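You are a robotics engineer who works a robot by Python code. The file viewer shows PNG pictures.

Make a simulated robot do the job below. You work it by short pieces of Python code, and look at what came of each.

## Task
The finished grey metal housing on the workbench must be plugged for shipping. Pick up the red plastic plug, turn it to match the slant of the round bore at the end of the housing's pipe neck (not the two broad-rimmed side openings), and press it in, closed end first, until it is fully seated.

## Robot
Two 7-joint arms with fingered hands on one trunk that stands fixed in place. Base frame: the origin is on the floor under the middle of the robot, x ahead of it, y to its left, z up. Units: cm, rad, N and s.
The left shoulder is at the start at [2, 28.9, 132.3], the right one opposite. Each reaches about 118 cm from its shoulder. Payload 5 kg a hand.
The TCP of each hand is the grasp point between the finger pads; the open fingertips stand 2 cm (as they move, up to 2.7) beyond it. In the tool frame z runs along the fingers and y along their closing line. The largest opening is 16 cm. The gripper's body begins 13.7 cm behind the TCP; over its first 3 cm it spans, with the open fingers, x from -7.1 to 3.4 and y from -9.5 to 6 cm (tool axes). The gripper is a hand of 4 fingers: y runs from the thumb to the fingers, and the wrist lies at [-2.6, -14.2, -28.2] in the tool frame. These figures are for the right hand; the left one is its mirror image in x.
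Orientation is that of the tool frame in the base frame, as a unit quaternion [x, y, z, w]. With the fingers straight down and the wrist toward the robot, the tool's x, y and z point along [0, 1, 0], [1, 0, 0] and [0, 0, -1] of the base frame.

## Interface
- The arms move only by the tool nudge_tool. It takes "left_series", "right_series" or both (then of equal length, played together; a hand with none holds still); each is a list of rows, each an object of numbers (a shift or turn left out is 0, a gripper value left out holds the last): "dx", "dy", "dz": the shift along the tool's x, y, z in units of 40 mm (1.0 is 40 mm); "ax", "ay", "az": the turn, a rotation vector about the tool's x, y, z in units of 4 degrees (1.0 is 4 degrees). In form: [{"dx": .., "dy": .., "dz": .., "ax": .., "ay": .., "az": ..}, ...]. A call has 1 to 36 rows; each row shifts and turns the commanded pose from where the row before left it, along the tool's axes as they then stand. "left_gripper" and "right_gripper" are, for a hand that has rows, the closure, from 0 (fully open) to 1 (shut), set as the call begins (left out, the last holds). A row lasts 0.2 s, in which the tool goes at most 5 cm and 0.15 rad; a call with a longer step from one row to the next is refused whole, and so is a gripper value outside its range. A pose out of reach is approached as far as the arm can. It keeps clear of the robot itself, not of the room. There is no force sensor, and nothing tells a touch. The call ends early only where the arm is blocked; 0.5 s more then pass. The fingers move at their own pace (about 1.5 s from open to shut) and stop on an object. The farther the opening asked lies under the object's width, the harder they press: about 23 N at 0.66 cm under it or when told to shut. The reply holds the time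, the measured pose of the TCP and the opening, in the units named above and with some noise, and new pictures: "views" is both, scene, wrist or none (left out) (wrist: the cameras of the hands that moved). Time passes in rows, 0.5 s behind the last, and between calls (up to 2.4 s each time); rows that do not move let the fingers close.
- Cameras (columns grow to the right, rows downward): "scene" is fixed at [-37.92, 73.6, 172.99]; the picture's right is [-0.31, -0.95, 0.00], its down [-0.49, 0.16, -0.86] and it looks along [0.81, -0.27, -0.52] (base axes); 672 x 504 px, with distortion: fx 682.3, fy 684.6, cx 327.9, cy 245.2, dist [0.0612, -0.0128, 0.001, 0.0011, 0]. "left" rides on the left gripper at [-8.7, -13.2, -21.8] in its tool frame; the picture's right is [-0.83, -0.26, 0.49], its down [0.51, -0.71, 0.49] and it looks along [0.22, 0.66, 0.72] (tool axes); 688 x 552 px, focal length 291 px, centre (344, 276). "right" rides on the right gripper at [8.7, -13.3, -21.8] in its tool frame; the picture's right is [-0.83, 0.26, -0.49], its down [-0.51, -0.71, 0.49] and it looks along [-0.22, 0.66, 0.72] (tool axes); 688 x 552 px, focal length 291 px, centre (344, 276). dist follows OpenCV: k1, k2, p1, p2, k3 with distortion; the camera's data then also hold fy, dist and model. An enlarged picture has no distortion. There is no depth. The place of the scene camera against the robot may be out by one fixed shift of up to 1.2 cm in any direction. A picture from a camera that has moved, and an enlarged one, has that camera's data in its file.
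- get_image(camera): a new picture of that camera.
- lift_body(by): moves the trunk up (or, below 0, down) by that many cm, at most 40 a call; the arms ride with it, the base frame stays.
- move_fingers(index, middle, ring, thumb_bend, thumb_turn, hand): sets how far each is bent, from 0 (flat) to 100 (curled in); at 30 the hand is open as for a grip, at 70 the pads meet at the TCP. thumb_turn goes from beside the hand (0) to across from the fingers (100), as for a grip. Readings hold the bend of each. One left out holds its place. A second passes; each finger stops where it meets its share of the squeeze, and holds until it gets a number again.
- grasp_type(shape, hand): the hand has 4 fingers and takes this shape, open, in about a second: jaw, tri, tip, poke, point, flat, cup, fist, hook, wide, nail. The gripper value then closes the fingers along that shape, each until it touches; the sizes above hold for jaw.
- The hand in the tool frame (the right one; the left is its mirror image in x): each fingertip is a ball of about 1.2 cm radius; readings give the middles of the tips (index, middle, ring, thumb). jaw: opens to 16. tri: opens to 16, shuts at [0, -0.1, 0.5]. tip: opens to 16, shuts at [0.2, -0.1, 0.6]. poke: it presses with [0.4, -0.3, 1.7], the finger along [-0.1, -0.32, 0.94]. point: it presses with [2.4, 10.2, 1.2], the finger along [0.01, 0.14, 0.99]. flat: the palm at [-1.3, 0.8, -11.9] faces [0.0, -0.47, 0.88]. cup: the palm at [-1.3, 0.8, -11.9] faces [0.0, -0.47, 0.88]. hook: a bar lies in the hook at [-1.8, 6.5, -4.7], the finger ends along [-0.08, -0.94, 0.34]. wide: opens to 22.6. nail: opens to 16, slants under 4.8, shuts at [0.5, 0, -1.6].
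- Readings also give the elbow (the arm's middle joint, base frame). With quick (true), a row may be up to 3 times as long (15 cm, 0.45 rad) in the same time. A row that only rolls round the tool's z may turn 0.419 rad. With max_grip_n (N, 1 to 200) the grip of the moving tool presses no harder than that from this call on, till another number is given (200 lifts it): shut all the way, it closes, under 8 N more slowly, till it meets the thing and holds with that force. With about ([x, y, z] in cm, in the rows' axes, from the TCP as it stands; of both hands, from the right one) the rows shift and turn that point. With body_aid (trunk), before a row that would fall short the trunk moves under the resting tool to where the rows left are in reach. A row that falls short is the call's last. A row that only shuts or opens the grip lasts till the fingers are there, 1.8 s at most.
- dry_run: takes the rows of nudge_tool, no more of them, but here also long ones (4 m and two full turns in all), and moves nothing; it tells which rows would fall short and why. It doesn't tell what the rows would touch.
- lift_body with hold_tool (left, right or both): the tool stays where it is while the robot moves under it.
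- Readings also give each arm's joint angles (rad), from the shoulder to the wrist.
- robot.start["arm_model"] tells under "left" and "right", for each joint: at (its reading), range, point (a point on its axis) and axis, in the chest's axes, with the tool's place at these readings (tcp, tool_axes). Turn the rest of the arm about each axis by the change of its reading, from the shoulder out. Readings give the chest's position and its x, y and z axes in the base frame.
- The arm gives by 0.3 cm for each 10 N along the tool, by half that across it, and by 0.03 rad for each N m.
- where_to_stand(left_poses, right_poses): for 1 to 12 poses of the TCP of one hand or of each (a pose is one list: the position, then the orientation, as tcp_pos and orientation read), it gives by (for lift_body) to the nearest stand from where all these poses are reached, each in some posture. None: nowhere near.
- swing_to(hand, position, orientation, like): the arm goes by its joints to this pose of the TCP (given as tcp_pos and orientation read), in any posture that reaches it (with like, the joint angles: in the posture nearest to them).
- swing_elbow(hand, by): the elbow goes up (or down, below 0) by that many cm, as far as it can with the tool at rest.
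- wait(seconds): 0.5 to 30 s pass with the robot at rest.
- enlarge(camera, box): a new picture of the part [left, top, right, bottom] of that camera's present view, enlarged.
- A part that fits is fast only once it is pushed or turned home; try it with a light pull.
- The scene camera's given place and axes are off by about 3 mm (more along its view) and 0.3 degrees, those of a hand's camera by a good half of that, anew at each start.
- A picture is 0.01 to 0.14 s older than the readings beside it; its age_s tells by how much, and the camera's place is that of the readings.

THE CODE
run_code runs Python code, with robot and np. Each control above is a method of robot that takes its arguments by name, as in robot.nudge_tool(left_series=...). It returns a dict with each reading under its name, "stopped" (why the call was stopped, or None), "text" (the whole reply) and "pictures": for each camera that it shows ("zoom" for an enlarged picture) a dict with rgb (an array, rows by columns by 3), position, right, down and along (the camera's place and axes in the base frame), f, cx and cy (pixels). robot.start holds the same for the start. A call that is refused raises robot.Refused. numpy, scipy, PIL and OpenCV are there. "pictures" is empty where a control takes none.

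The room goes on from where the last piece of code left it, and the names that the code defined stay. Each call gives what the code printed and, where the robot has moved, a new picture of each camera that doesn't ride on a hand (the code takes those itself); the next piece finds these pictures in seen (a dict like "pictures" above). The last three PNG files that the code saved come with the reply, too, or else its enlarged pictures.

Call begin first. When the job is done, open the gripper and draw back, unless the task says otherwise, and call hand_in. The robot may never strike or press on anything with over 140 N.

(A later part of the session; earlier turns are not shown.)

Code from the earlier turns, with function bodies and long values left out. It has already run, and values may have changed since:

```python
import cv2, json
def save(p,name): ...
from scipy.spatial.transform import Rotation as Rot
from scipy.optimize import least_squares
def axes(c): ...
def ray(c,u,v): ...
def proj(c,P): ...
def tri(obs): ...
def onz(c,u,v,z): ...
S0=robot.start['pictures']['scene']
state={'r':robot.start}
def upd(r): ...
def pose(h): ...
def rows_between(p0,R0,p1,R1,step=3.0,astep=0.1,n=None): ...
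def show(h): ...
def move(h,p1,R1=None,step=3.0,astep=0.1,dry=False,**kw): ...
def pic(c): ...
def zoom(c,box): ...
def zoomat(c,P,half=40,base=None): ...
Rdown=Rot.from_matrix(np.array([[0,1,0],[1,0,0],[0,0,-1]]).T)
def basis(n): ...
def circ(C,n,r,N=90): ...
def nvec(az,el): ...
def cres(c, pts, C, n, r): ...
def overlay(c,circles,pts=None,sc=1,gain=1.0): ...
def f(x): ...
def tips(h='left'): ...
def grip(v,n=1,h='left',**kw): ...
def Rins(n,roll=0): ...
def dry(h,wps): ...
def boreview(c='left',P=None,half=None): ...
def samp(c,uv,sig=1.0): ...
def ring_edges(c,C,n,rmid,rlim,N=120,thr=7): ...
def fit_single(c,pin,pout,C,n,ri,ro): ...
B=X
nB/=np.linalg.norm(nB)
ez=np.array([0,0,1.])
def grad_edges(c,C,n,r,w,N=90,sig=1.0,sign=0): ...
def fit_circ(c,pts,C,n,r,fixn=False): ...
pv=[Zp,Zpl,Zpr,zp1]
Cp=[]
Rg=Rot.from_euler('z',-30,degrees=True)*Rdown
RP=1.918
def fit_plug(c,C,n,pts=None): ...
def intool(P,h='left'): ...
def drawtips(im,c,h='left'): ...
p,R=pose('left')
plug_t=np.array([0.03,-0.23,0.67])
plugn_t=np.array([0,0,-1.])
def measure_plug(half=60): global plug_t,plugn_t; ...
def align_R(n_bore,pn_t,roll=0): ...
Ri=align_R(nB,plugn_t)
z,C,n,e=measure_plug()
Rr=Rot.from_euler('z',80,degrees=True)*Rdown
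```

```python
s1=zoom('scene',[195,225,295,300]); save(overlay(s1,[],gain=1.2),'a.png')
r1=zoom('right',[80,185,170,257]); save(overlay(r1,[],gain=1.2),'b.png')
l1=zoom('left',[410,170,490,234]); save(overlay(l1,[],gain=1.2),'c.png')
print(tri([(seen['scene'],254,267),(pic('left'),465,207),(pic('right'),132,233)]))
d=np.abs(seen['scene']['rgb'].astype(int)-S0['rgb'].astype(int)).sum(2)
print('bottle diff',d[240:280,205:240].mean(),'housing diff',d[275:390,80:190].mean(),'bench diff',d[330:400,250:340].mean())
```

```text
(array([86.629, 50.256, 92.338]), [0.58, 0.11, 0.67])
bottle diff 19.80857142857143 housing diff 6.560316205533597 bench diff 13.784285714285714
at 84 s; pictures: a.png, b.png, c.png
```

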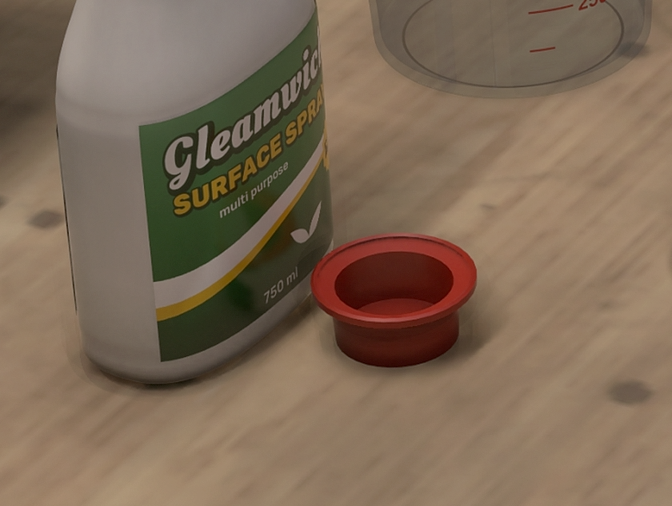

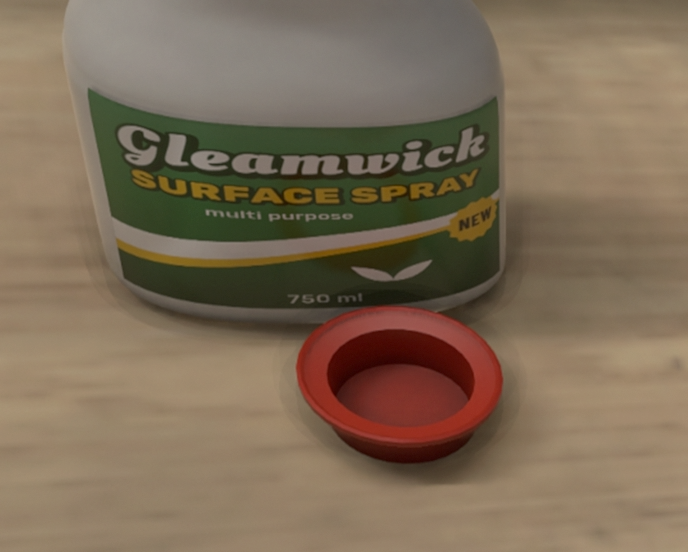

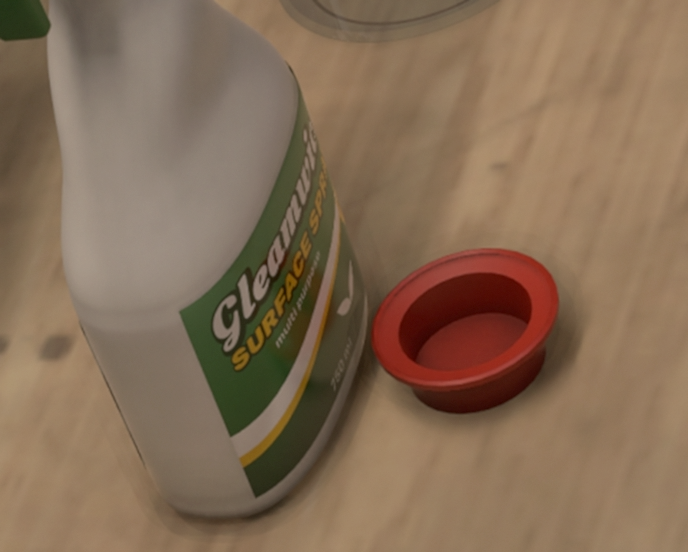

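```python
P1=np.array([86.63,50.26,92.25])
C,n,m,e=fit_plug(l1,P1,ez,[(398,330),(485,273),(532,308),(445,372)]);Cl=C
C,n,m,e=fit_plug(r1,P1,ez,[(326,372),(395,329),(474,385),(405,427)]);Cr=C
print(Cl,Cr,tri([(l1,*proj(l1,Cl)[0]),(r1,*proj(r1,Cr)[0])]))
print('bottle front',[onz(r1,*q,90.3) for q in [(125,303),(200,320),(300,322),(480,298)]])
upd(robot.grasp_type(shape='poke',hand='left'));tips()
Rp=Rot.from_euler('z',40,degrees=True)*Rdown*Rot.from_euler('x',-22,degrees=True)
dry('left',[([66,46,122],Rdown),([76,41,106],Rp),([86,50,99],Rp),([86,50,92],Rp),([70,48,92],Rp)])
```

```text
[86.814 50.336 92.161] [86.726 50.327 92.771] (array([86.797, 50.424, 92.378]), [0.14, 0.14])
bottle front [array([85.758, 58.572, 90.3  ]), array([86.479, 56.784, 90.3  ]), array([88.134, 54.839, 90.3  ]), array([92.25 , 51.814, 90.3  ])]
poke open 0.0 bend [70.0, 90.0, 92.0, 100.0, 92.0] tips [[-0.53, 0.68, 0.6], [1.62, -0.5, -6.61], [4.45, -0.99, -7.9], [-2.0, 0.02, -5.74]]
10 left hand would fall short: row 5 (row 5: the arm would meet the other arm; short by 9.5 cm and 0.384 rad; another posture of the arm reaches the last pose; with body_aid the robot looks for a place from which the rows are in reach)
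left fingertips at the last pose, as now bent (base frame): [[71.1, 47.9, 91.9], [66.9, 47.1, 98.1], [64.1, 48.6, 99.0], [69.7, 44.9, 97.5]]
at 86 s; pictures: scene
```

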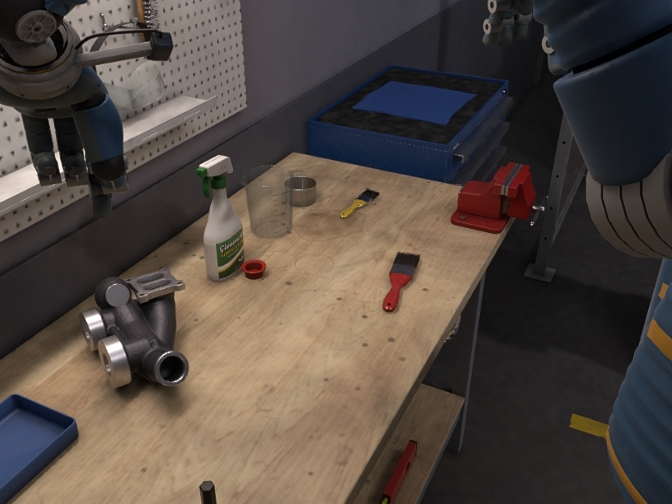

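```python
Rr=Rot.from_euler('z',30,degrees=True)*Rdown
dry('right',[([72,-8,135],Rr)])
move('right',[72,-8,135],Rr)
dry('left',[([66,46,122],Rdown),([76,41,106],Rp),([86,50,99],Rp),([86,50,92],Rp),([70,48,92],Rp)])
save(pic('right'),'a.png')
```

```text
2 every row is in reach
right fingertips at the last pose, as now bent (base frame): [[79.1, -2.7, 134.6], [80.7, -5.3, 134.5], [82.3, -7.7, 135.1], [63.7, -12.9, 134.8]]
right t 88.7 pos [ 71.78  -8.18 135.13] q [0.5, 0.866, 0.002, -0.002] open 15.97 J [2.187, 0.581, 1.107, 1.733, 1.686, 0.846, -2.505] elbow [34.93, -50.83, 168.58]
10 every row is in reach
left fingertips at the last pose, as now bent (base frame): [[70.7, 47.7, 91.6], [66.5, 47.1, 98.7], [63.9, 48.7, 99.6], [68.5, 45.2, 97.8]]
at 89 s; pictures: scene, a.png
```

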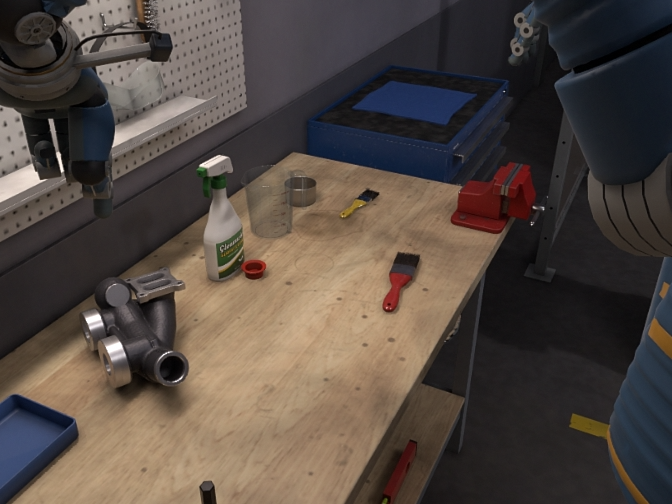

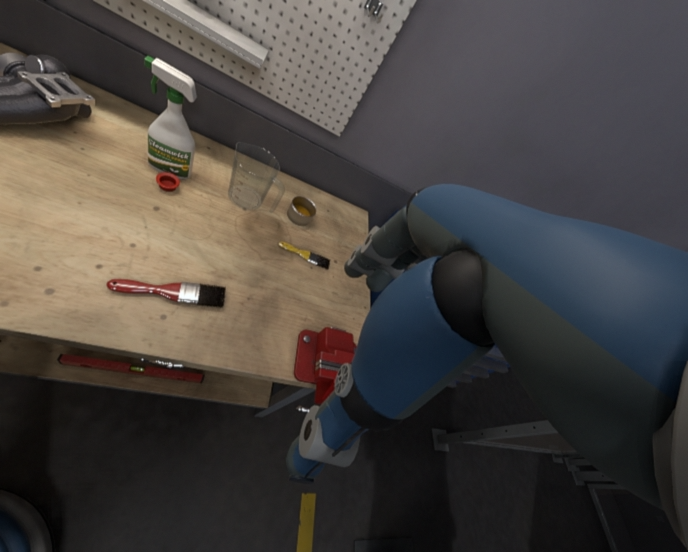

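```python
P1=np.array([86.8,50.4,92.25])
move('left',[62,50,122],Rdown)
move('left',[74,41,106],Rp)
tips()
tip=np.array(state['r']['left_fingertips'][0])
ub=np.array([0.707,0.707,0])
move('left',P1-4*ub+[0,0,4]-Rp.apply(tip),Rp,step=2)
save(pic('left'),'a.png')
save(zoom('scene',[180,130,380,300]),'b.png')
save(zoomat('right',P1+[0,0,8],90),'c.png')
```

```text
left t 92.1 pos [ 61.89  49.86 121.88] q [0.707, 0.707, -0.001, 0.001] open 0.0 J [2.499, -0.028, -0.625, 2.053, -1.368, 0.621, 1.155] elbow [30.98, 29.82, 181.52]
left t 95.1 pos [ 74.13  41.03 106.04] q [0.417, 0.889, 0.174, 0.078] open 0.0 J [2.051, -0.403, -0.309, 1.923, 0.747, 0.602, 0.281] elbow [40.49, 12.53, 163.6]
poke open 0.0 bend [71.0, 93.0, 95.0, 100.0, 100.0] tips [[-0.59, 0.16, 0.45], [1.55, -0.64, -7.4], [4.44, -1.15, -8.61], [-1.02, -0.58, -6.45]]
left t 97.4 pos [83.29 47.94 96.6 ] q [0.413, 0.89, 0.173, 0.081] open 0.0 J [1.81, -0.127, -0.279, 1.513, 0.798, 0.613, 0.01] elbow [46.13, 24.14, 154.57]
at 97 s; pictures: scene, a.png, b.png, c.png
```

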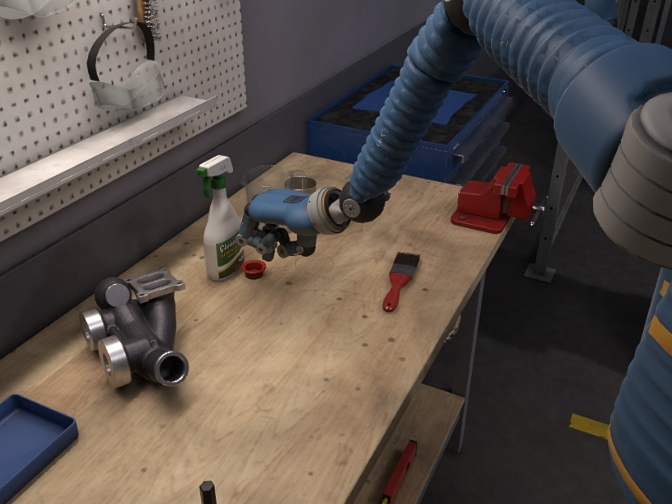

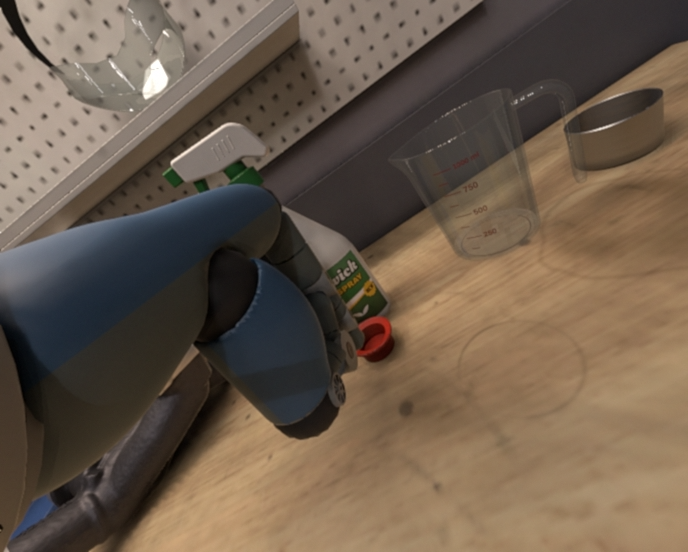

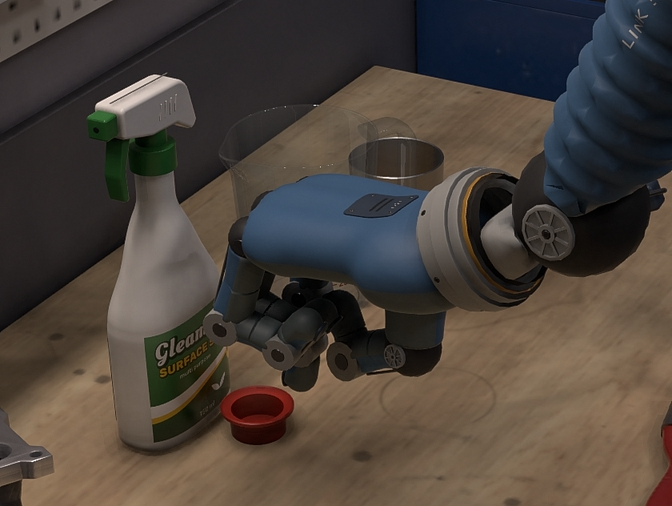

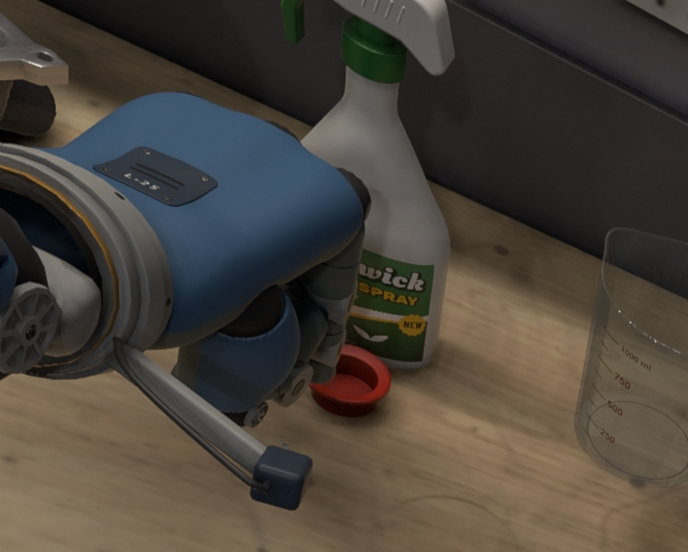

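```python
move('left',[70,38,106],Rp,step=2)
Rp=Rot.from_euler('z',40,degrees=True)*Rdown
move('left',[69,37,106],Rp,step=2)
upd(robot.grasp_type(shape='point',hand='left'));upd(robot.wait(seconds=1));tips()
tip=np.array(state['r']['left_fingertips'][0])
dry('left',[(P1-5*ub+[0,0,4]-Rp.apply(tip),Rp),(P1-Rp.apply(tip),Rp),(P1+[-16,-4,0]-Rp.apply(tip),Rp)])
move('left',P1-5*ub+[0,0,4]-Rp.apply(tip),Rp,step=2)
save(pic('left'),'a.png')
save(zoom('scene',[180,130,380,300]),'b.png')
save(zoomat('right',P1+[0,0,8],90),'c.png')
```

```text
left t 100.4 pos [ 70.01  38.   106.18] q [0.413, 0.89, 0.174, 0.081] open 0.0 J [2.133, -0.171, -0.021, 2.03, 0.834, 0.894, 0.01] elbow [41.42, 21.38, 167.48]
left t 101.9 pos [ 69.08  36.94 105.91] q [0.426, 0.905, -0.001, 0.0] open 0.0 J [2.244, -0.094, -0.098, 1.929, 1.002, 0.333, -0.309] elbow [39.1, 25.04, 172.46]
point open 15.37 bend [28.0, 100.0, 100.0, 99.0, 86.0] tips [[-2.34, 10.01, -0.07], [1.74, -1.09, -8.98], [4.39, -1.6, -9.87], [-2.99, 4.77, -4.4]]
4 every row is in reach
left fingertips at the last pose, as now bent (base frame): [[70.7, 46.6, 92.1], [59.6, 42.5, 101.1], [57.5, 44.2, 102.0], [67.2, 42.7, 96.4]]
left t 106.5 pos [74.03 42.35 96.09] q [0.422, 0.906, 0.0, -0.001] open 15.37 J [1.998, 0.009, -0.129, 1.676, 0.929, 0.337, -0.305] elbow [43.98, 29.82, 162.37]
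at 107 s; pictures: scene, a.png, b.png, c.png
```

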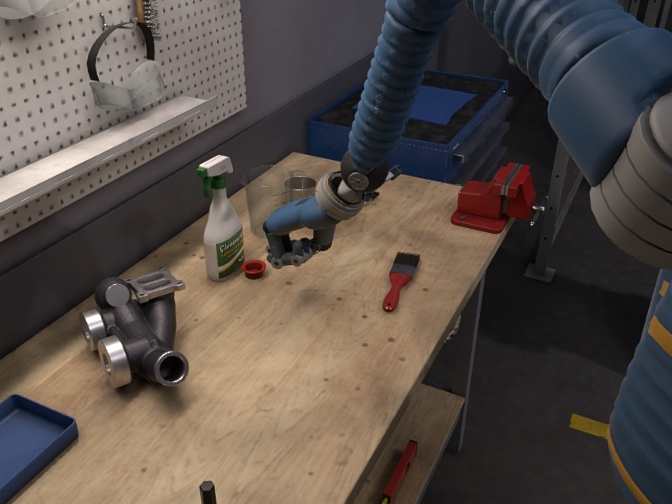

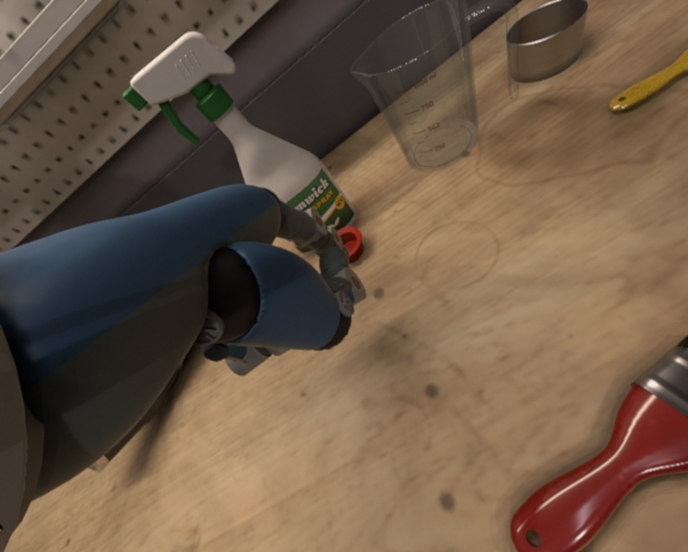

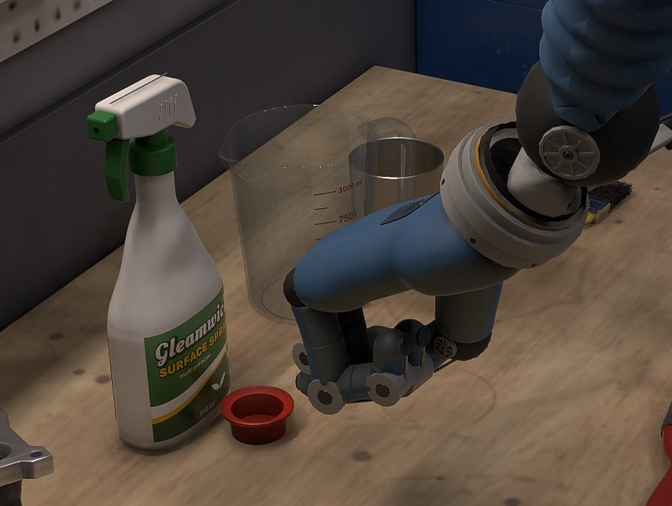

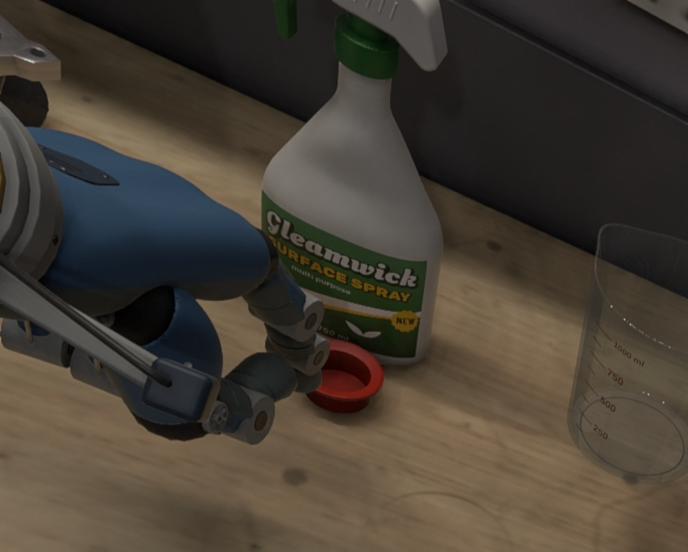

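```python
move('left',P1-0.2*ub+[0,0,2.3]-Rp.apply(tip),Rp,step=1.5)
upd(robot.wait(seconds=0.5));tips()
p,R=pose('left');print('tip',p+R.apply(state['r']['left_fingertips'][0]))
z=zoomat('scene',P1+[0,0,3],50);save(drawtips(overlay(z,[(P1,ez,RP)],gain=1.4),z),'a.png')
z=zoomat('right',P1+[0,0,3],40);save(drawtips(overlay(z,[(P1,ez,RP)],gain=1.4),z),'b.png')
```

```text
left t 108.0 pos [77.51 45.6  94.58] q [0.422, 0.906, 0.0, -0.001] open 15.37 J [1.922, 0.005, -0.208, 1.527, 0.997, 0.229, -0.361] elbow [45.29, 29.83, 159.64]
point open 15.37 bend [28.0, 100.0, 100.0, 99.0, 86.0] tips [[-2.34, 10.01, -0.07], [1.74, -1.09, -8.98], [4.39, -1.6, -9.87], [-2.99, 4.77, -4.4]]
tip [86.708 50.22  94.63 ]
at 108 s; pictures: scene, a.png, b.png
```

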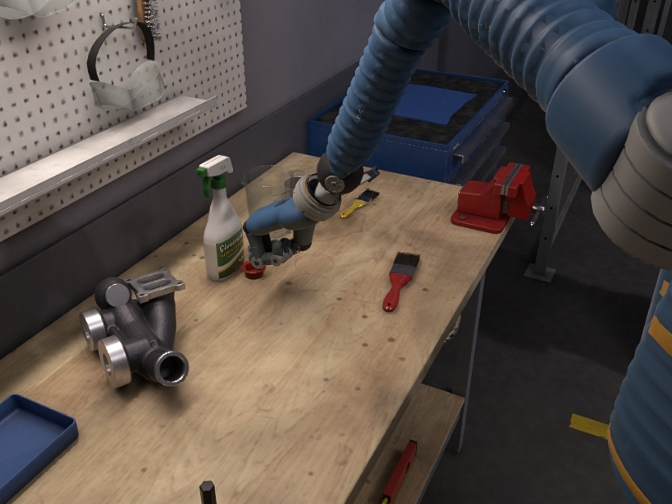

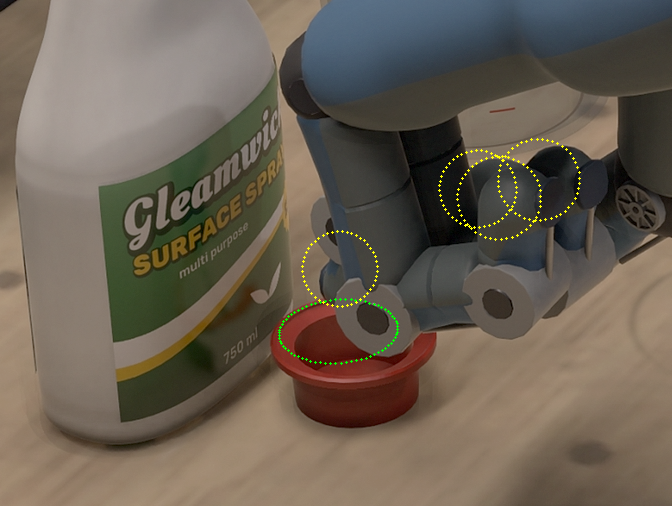

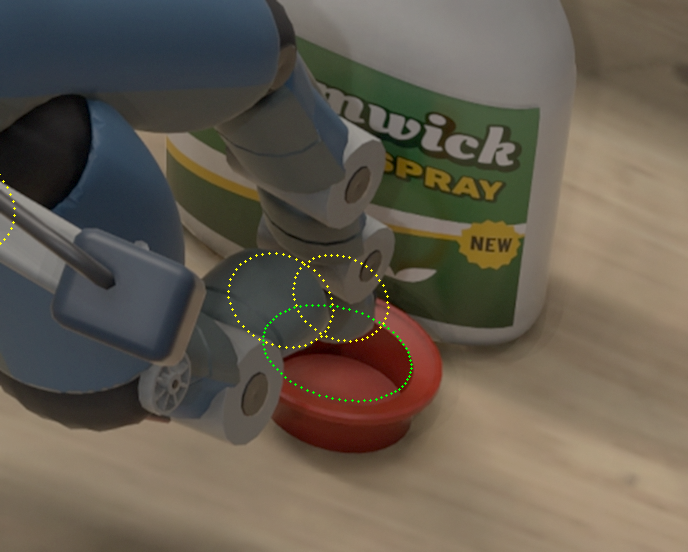

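```python
off=Rp.apply(tip)
move('left',P1-0.2*ub+[0,0,-0.2]-off,Rp,step=0.7)
move('left',P1-4*ub+[0,0,-0.2]-off,Rp,step=0.8)
z=zoomat('scene',P1-3*ub+[0,0,3],50);save(overlay(z,[],gain=1.4),'a.png')
z=zoomat('right',P1-3*ub+[0,0,3],40);save(overlay(z,[],gain=1.4),'b.png')
```

```text
left t 110.5 pos [77.45 45.67 91.86] q [0.423, 0.906, 0.0, 0.0] open 15.37 J [1.871, 0.03, -0.182, 1.492, 0.962, 0.264, -0.34] elbow [45.7, 30.99, 157.2]
left t 111.8 pos [74.83 42.84 91.98] q [0.423, 0.906, 0.002, 0.002] open 15.37 J [1.908, 0.051, -0.098, 1.595, 0.911, 0.377, -0.319] elbow [45.36, 31.49, 158.77]
at 112 s; pictures: scene, a.png, b.png
```

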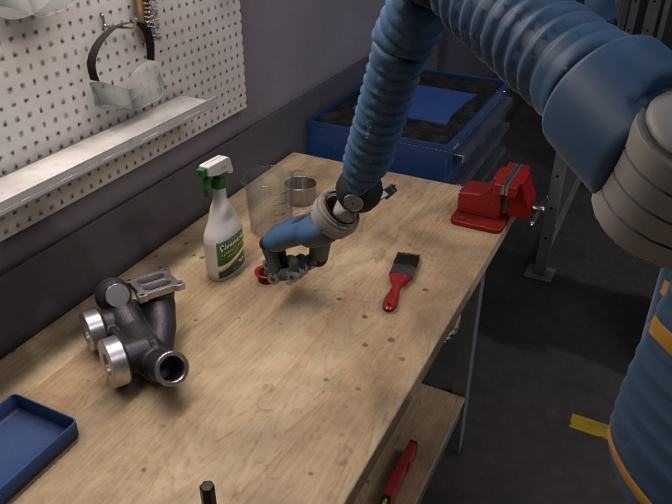

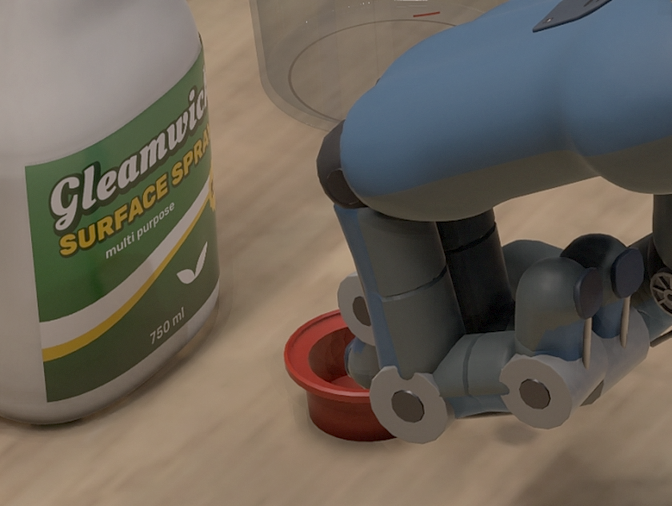

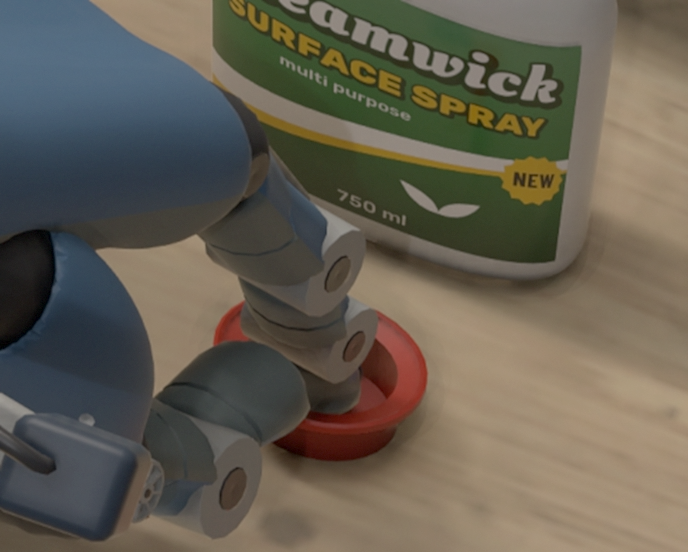

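```python
dry('left',[(np.array([78,47,92.05])-off,Rp),(np.array([65,50,92.05])-off,Rp)])
move('left',np.array([78,47,92.05])-off,Rp,step=1)
move('left',np.array([65,50,92.05])-off,Rp,step=1)
move('left',np.array([65.5,49.9,92.05])-off,Rp,step=0.5)
move('left',np.array([65.5,49.9,96])-off,Rp,step=1)
move('left',[60,48,106],Rp,step=2)
Rg=Rot.from_euler('z',0,degrees=True)*Rdown
upd(robot.grasp_type(shape='tri',hand='left'));grip(0.5)
save(pic('left'),'a.png')
```

```text
2 every row is in reach
left fingertips at the last pose, as now bent (base frame): [[64.9, 50.1, 92.0], [53.8, 46.0, 101.0], [51.7, 47.8, 101.9], [61.4, 46.2, 96.3]]
left t 114.3 pos [68.66 42.66 91.98] q [0.423, 0.906, 0.0, 0.0] open 15.37 J [1.958, 0.129, -0.03, 1.777, 0.747, 0.525, -0.216] elbow [44.65, 34.55, 160.75]
left t 117.8 pos [56.1  45.27 92.1 ] q [0.421, 0.907, 0.0, 0.001] open 15.37 J [1.998, 0.302, -0.024, 2.089, 0.463, 0.796, -0.061] elbow [42.07, 42.23, 162.12]
left t 118.9 pos [56.16 45.17 91.75] q [0.421, 0.907, 0.0, 0.001] open 15.37 J [1.993, 0.3, -0.023, 2.084, 0.466, 0.792, -0.061] elbow [42.34, 42.38, 161.79]
left t 120.5 pos [56.22 45.31 96.16] q [0.425, 0.905, -0.001, -0.002] open 15.37 J [2.101, 0.284, -0.054, 2.14, 0.49, 0.745, -0.089] elbow [40.66, 41.86, 166.17]
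left t 122.2 pos [ 60.13  47.79 105.91] q [0.425, 0.905, -0.002, -0.002] open 15.37 J [2.327, 0.211, -0.162, 2.129, 0.588, 0.504, -0.19] elbow [35.91, 38.69, 174.56]
tri open 8.01 bend [50.0, 50.0, 95.0, 50.0, 100.0] tips [[-1.51, 5.2, 0.64], [1.49, 5.25, 0.69], [4.43, -1.14, -8.64], [-0.02, -5.41, 0.52]]
at 125 s; pictures: scene, a.png
```

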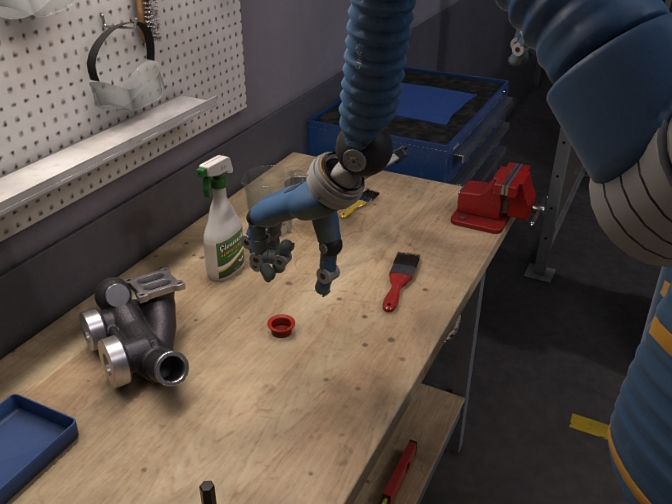

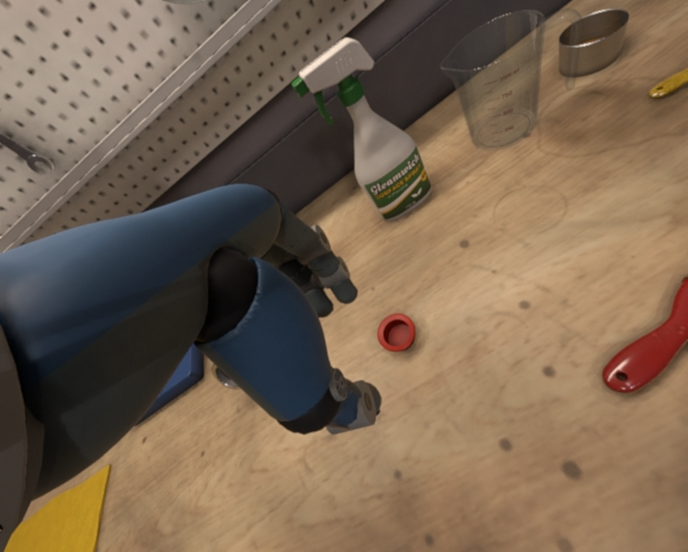

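```python
def find_plug(c='left',guess=None,half=45):
    z=zoomat(c,guess,half); im=z['rgb'].astype(int)
    m=((im[...,0]>1.9*im[...,1])&(im[...,0]>35)).astype(np.uint8)
    nl,lab,st,cen=cv2.connectedComponentsWithStats(m); k=1+np.argmax(st[1:,4])
    return z,cen[k]
z,cen=find_plug('left',np.array([65.6,50,92.25]))
C=onz(z,*cen,91.9);C[2]=92.2
C,n,m,e=fit_plug(z,C,ez);print(C,n,m)
save(overlay(z,[(C,n,RP)],e,gain=1.3),'a.png')
Rg=Rp
P2=C.copy()
move('left',[P2[0],P2[1],99],Rg,step=2); upd(robot.wait(seconds=0.5))
z=zoomat('left',P2,45);C,n,m,e=fit_plug(z,P2,ez);print(C,n,m,intool(C));P2=C
save(overlay(z,[(C,n,RP)],e,gain=1.3),'b.png')
```

```text
[65.478 49.461 92.199] [0.001 0.003 1.   ] 0.0026307438715324092
left t 127.0 pos [65.36 49.75 99.13] q [0.421, 0.907, -0.001, 0.003] open 8.0 J [2.138, 0.241, -0.131, 1.922, 0.588, 0.485, -0.188] elbow [40.56, 39.74, 167.65]
[65.469 49.565 92.263] [0.001 0.    1.   ] 0.00275030517049669 [-0.049 -0.044  6.798]
at 128 s; pictures: scene, a.png, b.png
```

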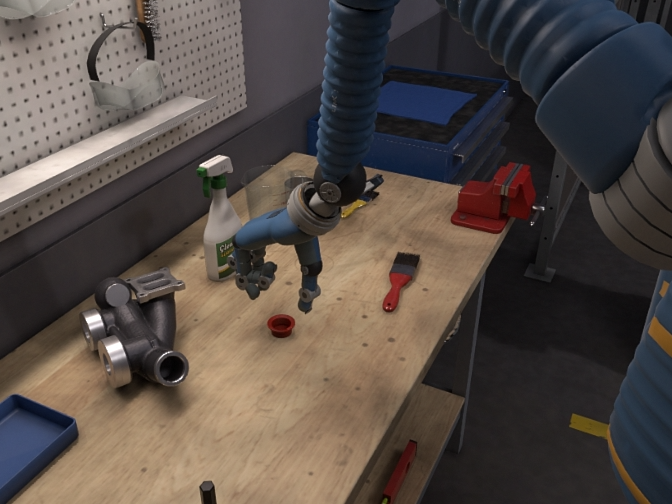

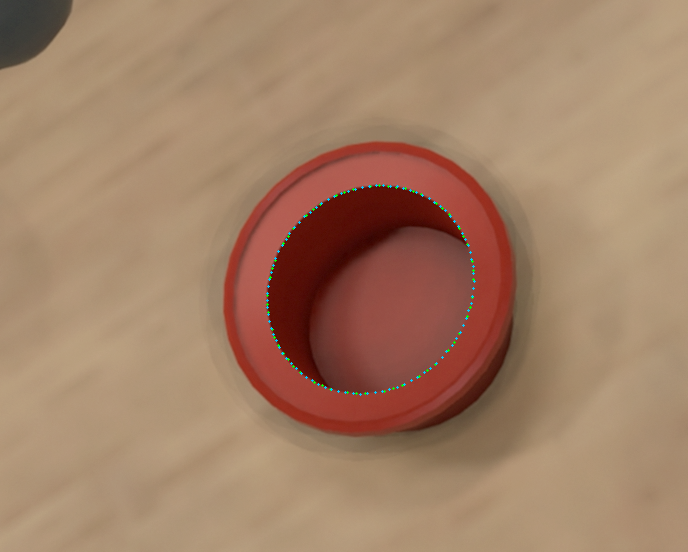

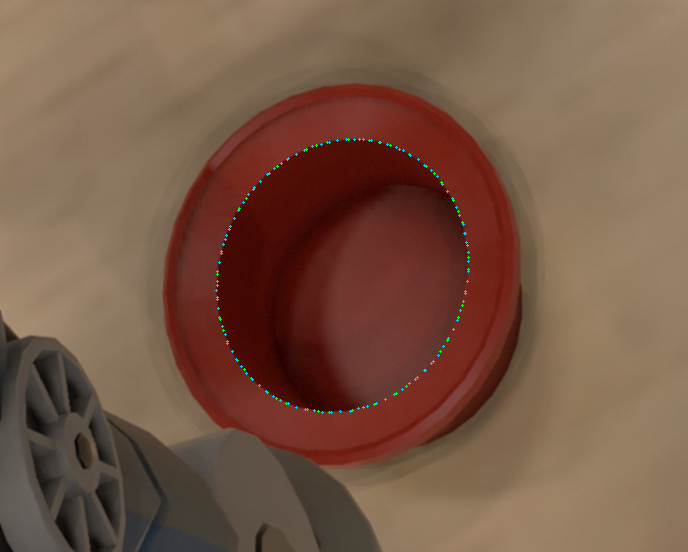

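```python
want=np.array([0,-0.1,0.33])
move('left',P2-Rg.apply(want)+[0,0,2],Rg,step=1.5)
move('left',P2-Rg.apply(want),Rg,step=0.7)
upd(robot.wait(seconds=0.5))
plug_t=intool(P2);plugn_t=np.array([0,0,-1.])
z,C,n,e=measure_plug()
d=plug_t-want
if np.linalg.norm(d)>0.08:
    upd(robot.nudge_tool(left_series=[dict(dx=d[0]/4,dy=d[1]/4,dz=d[2]/4),{},{}]));show('left')
    plug_t=intool(C); z,C,n,e=measure_plug()
grip(0.64)
z,C,n,e=measure_plug()
save(overlay(z,[(C,n,RP)],e,gain=1.5),'a.png')
save(overlay(zoomat('right',C,30),[],gain=1.5),'b.png')
save(overlay(zoomat('scene',C,45),[],gain=1.5),'c.png')
```

```text
left t 128.9 pos [65.65 49.62 94.7 ] q [0.421, 0.907, 0.002, 0.001] open 8.0 J [2.035, 0.257, -0.098, 1.862, 0.564, 0.531, -0.164] elbow [42.2, 40.88, 163.62]
left t 130.1 pos [65.42 49.66 92.62] q [0.424, 0.905, -0.001, -0.002] open 8.0 J [1.99, 0.262, -0.089, 1.833, 0.552, 0.534, -0.161] elbow [42.88, 40.98, 161.86]
plug [65.583 49.667 91.794] [-0.034  0.018  0.999] res 0.0092 tool [-0.1    0.147  0.835] [ 0.039 -0.018 -0.999]
left t 131.3 pos [65.73 49.73 92.03] q [0.423, 0.906, 0.001, -0.003] open 7.98 J [1.974, 0.272, -0.075, 1.815, 0.559, 0.541, -0.175] elbow [42.92, 41.33, 161.25]
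plug [65.716 49.603 91.812] [-0.033  0.015  0.999] res 0.0087 tool [-0.089 -0.092  0.218] [ 0.039 -0.017 -0.999]
tri open 5.51 bend [57.0, 57.0, 99.0, 58.0, 100.0] tips [[-1.51, 3.82, 0.59], [1.59, 3.92, 0.51], [4.35, -1.11, -9.62], [-0.1, -3.32, 0.27]]
plug [65.309 47.732 94.33 ] [0.073 0.246 0.967] res 0.0228 tool [-1.198 -1.561 -2.236] [ 0.146  0.213 -0.966]
at 133 s; pictures: scene, a.png, b.png, c.png
```

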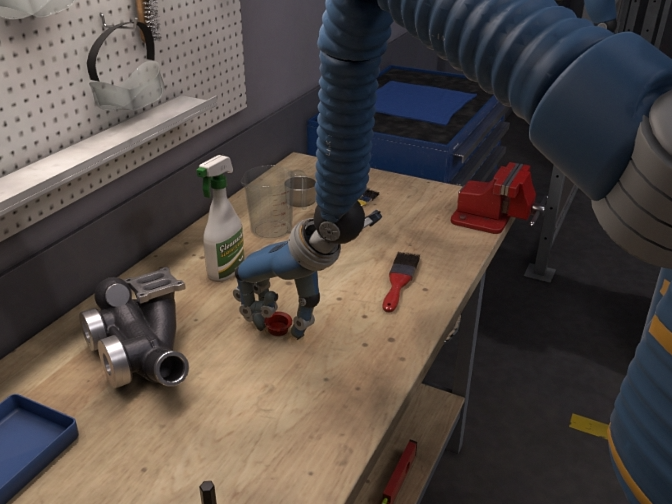

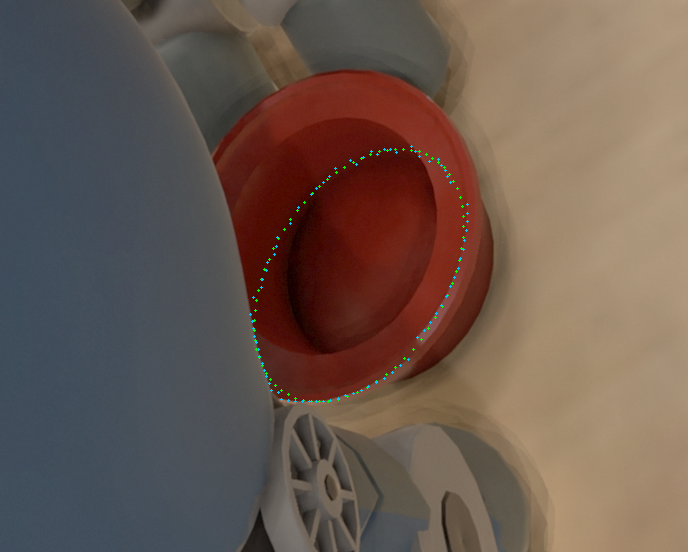

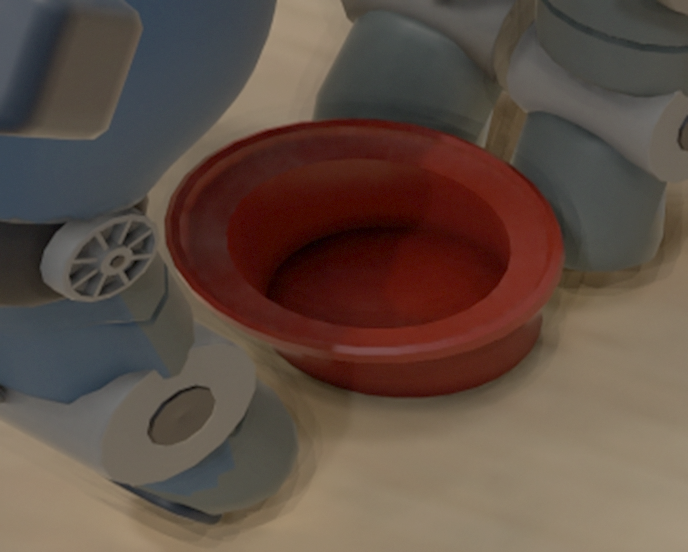

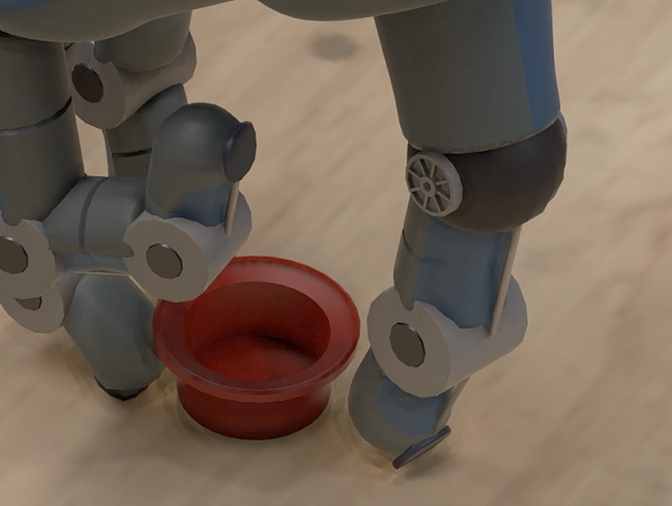

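```python
tips()
C,n,m=fit_circ(z,[(345,118),(420,150),(437,215),(410,305),(335,353),(270,335),(243,200),(285,142)],P2,ez,RP);print(C,n,m,intool(C))
upd(robot.wait(seconds=0.5));tips();show('left')
grip(0.5)
p,R=pose('left');move('left',p+[0,0,6.5],Rg,step=1);upd(robot.wait(seconds=0.5))
z=zoomat('left',C,45);C,n,m,e=fit_plug(z,np.array([C[0],C[1],92.2]),ez);print(C,n,m,intool(C))
save(overlay(z,[(C,n,RP)],e,gain=1.3),'a.png')
```

```text
tri open 5.51 bend [57.0, 57.0, 99.0, 58.0, 100.0] tips [[-1.51, 3.82, 0.59], [1.59, 3.92, 0.51], [4.35, -1.11, -9.62], [-0.1, -3.32, 0.27]]
[66.334 50.111 91.823] [-0.135 -0.033  0.99 ] 0.0025902108080171123 [-0.043  0.753  0.277]
tri open 5.78 bend [55.0, 56.0, 95.0, 56.0, 100.0] tips [[-1.53, 4.14, 0.63], [1.63, 3.98, 0.62], [4.49, -1.08, -8.65], [0.04, -4.26, 0.51]]
left t 133.2 pos [65.68 49.46 92.04] q [0.424, 0.906, -0.001, -0.001] open 5.78 J [1.974, 0.274, -0.075, 1.815, 0.557, 0.539, -0.176] elbow [42.84, 41.13, 161.41]
tri open 7.54 bend [49.0, 52.0, 97.0, 52.0, 100.0] tips [[-1.46, 5.42, 0.57], [1.58, 4.73, 0.59], [4.46, -1.09, -9.12], [-0.08, -4.56, 0.4]]
left t 136.5 pos [65.76 49.63 98.54] q [0.424, 0.906, -0.001, -0.001] open 8.03 J [2.115, 0.234, -0.127, 1.897, 0.6, 0.478, -0.202] elbow [40.72, 39.97, 167.09]
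[66.344 50.003 92.116] [-0.002 -0.001  1.   ] 0.0024170163151343294 [-0.217  0.836  6.361]
at 137 s; pictures: scene, a.png
```

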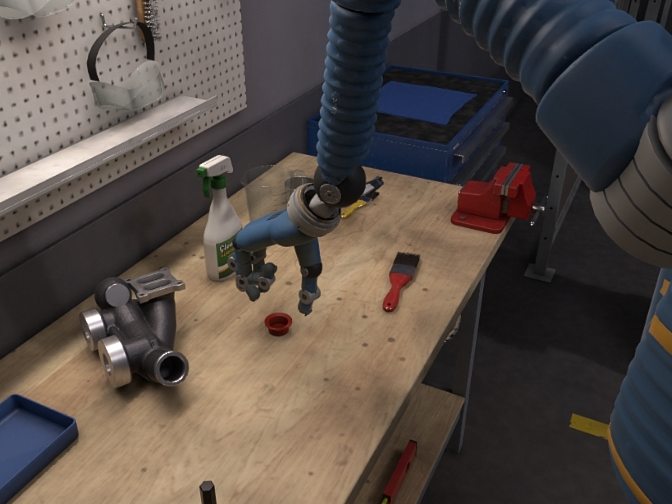

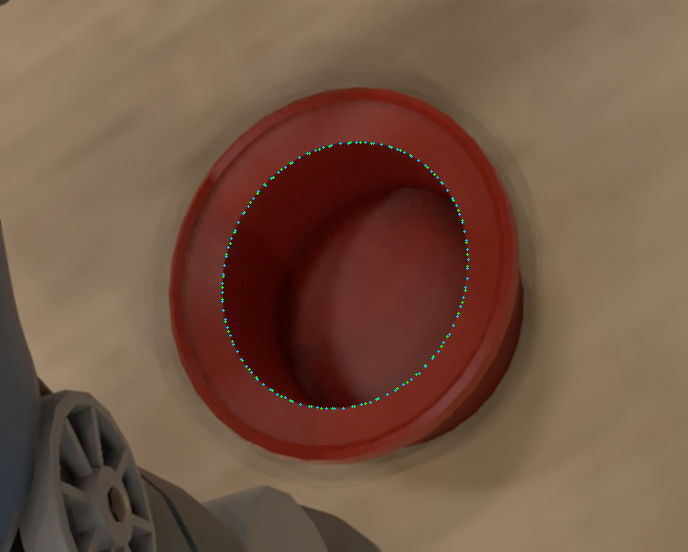

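```python
P2=C.copy(); zcal=z; Ccal=C.copy()
def redness(col): return (col[...,0]-col[...,1])/(col[...,0]+col[...,1]+6)
def sil_pts(c,C,n,Rf,zt,zb,Rb,H):
    qs=[proj(c,circ(C+zt*n,n,Rf,180)),proj(c,circ(C+zb*n,n,Rf,180)),proj(c,circ(C-H*n,n,Rb,180))]
    return qs
def sil_edges(c,C,n,N=120):
    q0=proj(c,C)[0]; sc=c['f']/np.linalg.norm(C-c['position']); out=[]
    for t in np.linspace(0,2*np.pi,N,endpoint=False):
        rs=np.arange(0.5*sc,4.6*sc,0.5); uv=q0+np.outer(rs,[np.cos(t),np.sin(t)])
        col=samp(c,uv,1.2); rd=redness(col); idx=np.where(rd>0.33)[0]
        if len(idx)==0 or idx[-1]>len(rs)-14: continue
        j=idx[-1]; g=col[:,1]; lo,hi=max(j-10,0),j+12
        gg=np.abs(np.gradient(col[lo:hi,1]))+np.abs(np.gradient(col[lo:hi,0])); jj=lo+np.argmax(gg)
        o=col[min(j+12,len(rs)-1)]
        out.append([*uv[jj],(o[0]-o[2])/(o[0]+o[2]+6)])
    return np.array(out)
def sdist(q,pts):
    cnt=q.astype(np.float32).reshape(-1,1,2)
    return np.array([-cv2.pointPolygonTest(cnt,(float(u),float(v)),True) for u,v in pts])
def sil_res(c,pts,C,n,par):
    Rf,zt,zb,Rb,H=par; qs=sil_pts(c,C,n,*par)
    h1=cv2.convexHull(np.r_[qs[0],qs[1]].astype(np.float32))[:,0]
    h2=cv2.convexHull(np.r_[qs[2],proj(c,circ(C+zb*n,n,Rb+0.07,180))].astype(np.float32))[:,0]
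    return np.minimum(sdist(h1,pts),sdist(h2,pts))*np.linalg.norm(C-c['position'])/c['f']
cal=[(zcal,Ccal)]
for c,Cc in zip(pv,Cp):
    Cc,nn,m,e=fit_plug(c,Cc,ez); cal.append((c,Cc))
cal=[(c,Cc,sil_edges(c,Cc,ez)[:,:2]) for c,Cc in cal]
s=least_squares(lambda x:np.concatenate([sil_res(c,e,Cc,ez,x) for c,Cc,e in cal]),[2.66,0.18,-0.1,2.0,1.92],diff_step=1e-2,loss='cauchy',f_scale=0.02)
PAR=s.x;print(PAR,np.median(np.abs(s.fun)))
def plugcircles(C,n): return [(C,n,RP),(C+PAR[1]*n,n,PAR[0]),(C-PAR[4]*n,n,PAR[3])]
save(overlay(cal[0][0],plugcircles(Ccal,ez),cal[0][2]),'a.png');save(overlay(cal[1][0],plugcircles(cal[1][1],ez),cal[1][2]),'b.png')
```

```text
[2.668 0.238 0.004 2.002 1.945] 0.006655617258969605
at 137 s; pictures: a.png, b.png
```

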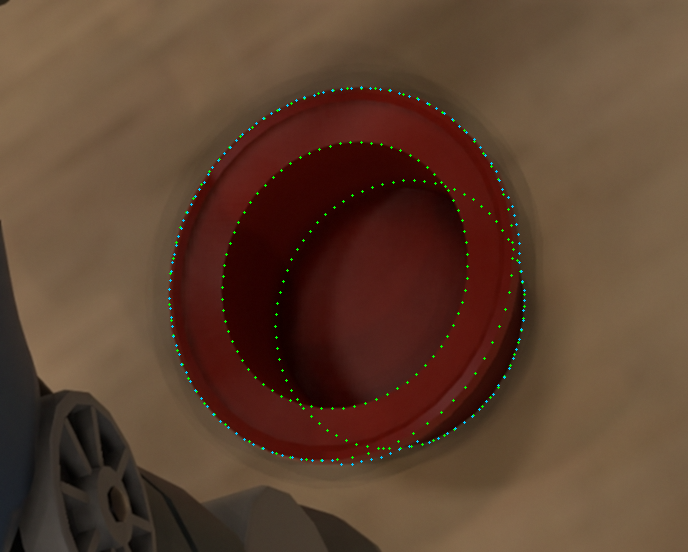

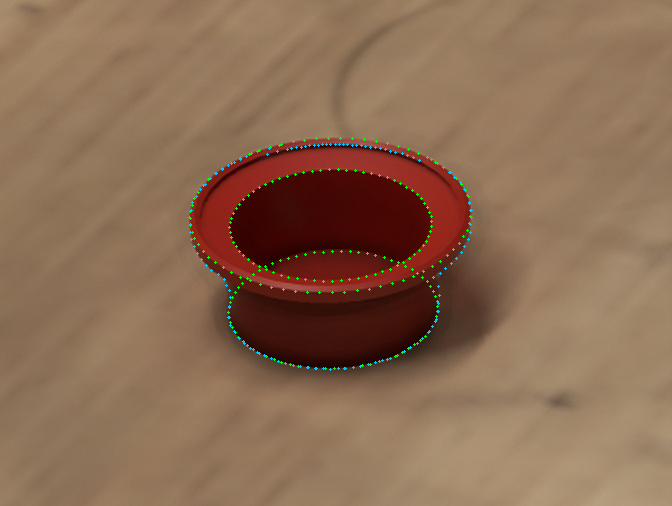

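```python
def fit_plug2(c,C,n):
    se=sil_edges(c,C,n)[:,:2]; a,b=basis(n)
    def un(x):
        nn=n+x[3]*a+x[4]*b; return C+x[:3],nn/np.linalg.norm(nn)
    x=np.zeros(5)
    def jac(f):
        return lambda x: np.stack([(f(x+h)-f(x-h))/0.008 for h in np.eye(5)*0.004],1)
    for w,fs in ((0.3,0.08),(0.15,0.03),(0.08,0.015)):
        e,st=grad_edges(c,*un(x),RP,w,sig=1.6,sign=1)
        f=lambda x:np.r_[cres(c,e,*un(x),RP),sil_res(c,se,*un(x),PAR)]
        s=least_squares(f,x,jac=jac(f),loss='arctan',f_scale=fs*1.5,max_nfev=25); x=s.x
    return (*un(x),np.mean(np.abs(s.fun)<0.025),np.r_[e,se])
def measure_plug(half=60):
    global plug_t,plugn_t
    p,R=pose('left');C=p+R.apply(plug_t);n=R.apply(plugn_t)
    z=zoomat('left',C,half); C,n,m,e=fit_plug2(z,C,n)
    plug_t=intool(C);plugn_t=R.inv().apply(n);print('t',state['r']['t'],'plug',C,n,'inl',round(m,2),'tool',plug_t,plugn_t)
    return z,C,n,e
P2=np.array([66.32,50.03,92.15])
want=np.array([0,-0.05,0.52])
move('left',P2-Rg.apply(want)+[0,0,2],Rg,step=1.5)
move('left',P2-Rg.apply(want),Rg,step=0.6)
upd(robot.wait(seconds=0.5))
plug_t=intool(P2);plugn_t=np.array([0,0,-1.])
z,C,n,e=measure_plug()
save(overlay(z,plugcircles(C,n),e,gain=1.5),'a.png')
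```

```text
left t 138.2 pos [66.61 50.05 94.55] q [0.42, 0.908, 0.0, 0.0] open 8.03 J [2.023, 0.255, -0.103, 1.827, 0.581, 0.503, -0.182] elbow [42.34, 40.45, 163.66]
left t 139.4 pos [66.3  50.04 92.73] q [0.425, 0.905, 0.0, -0.002] open 8.03 J [1.988, 0.265, -0.089, 1.81, 0.56, 0.52, -0.175] elbow [42.61, 41.09, 161.86]
t 139.9 plug [66.28  50.078 92.033] [0.001 0.003 1.   ] inl 0.69 tool [0.05  0.044 0.687] [ 0.005  0.001 -1.   ]
at 140 s; pictures: scene, a.png
```

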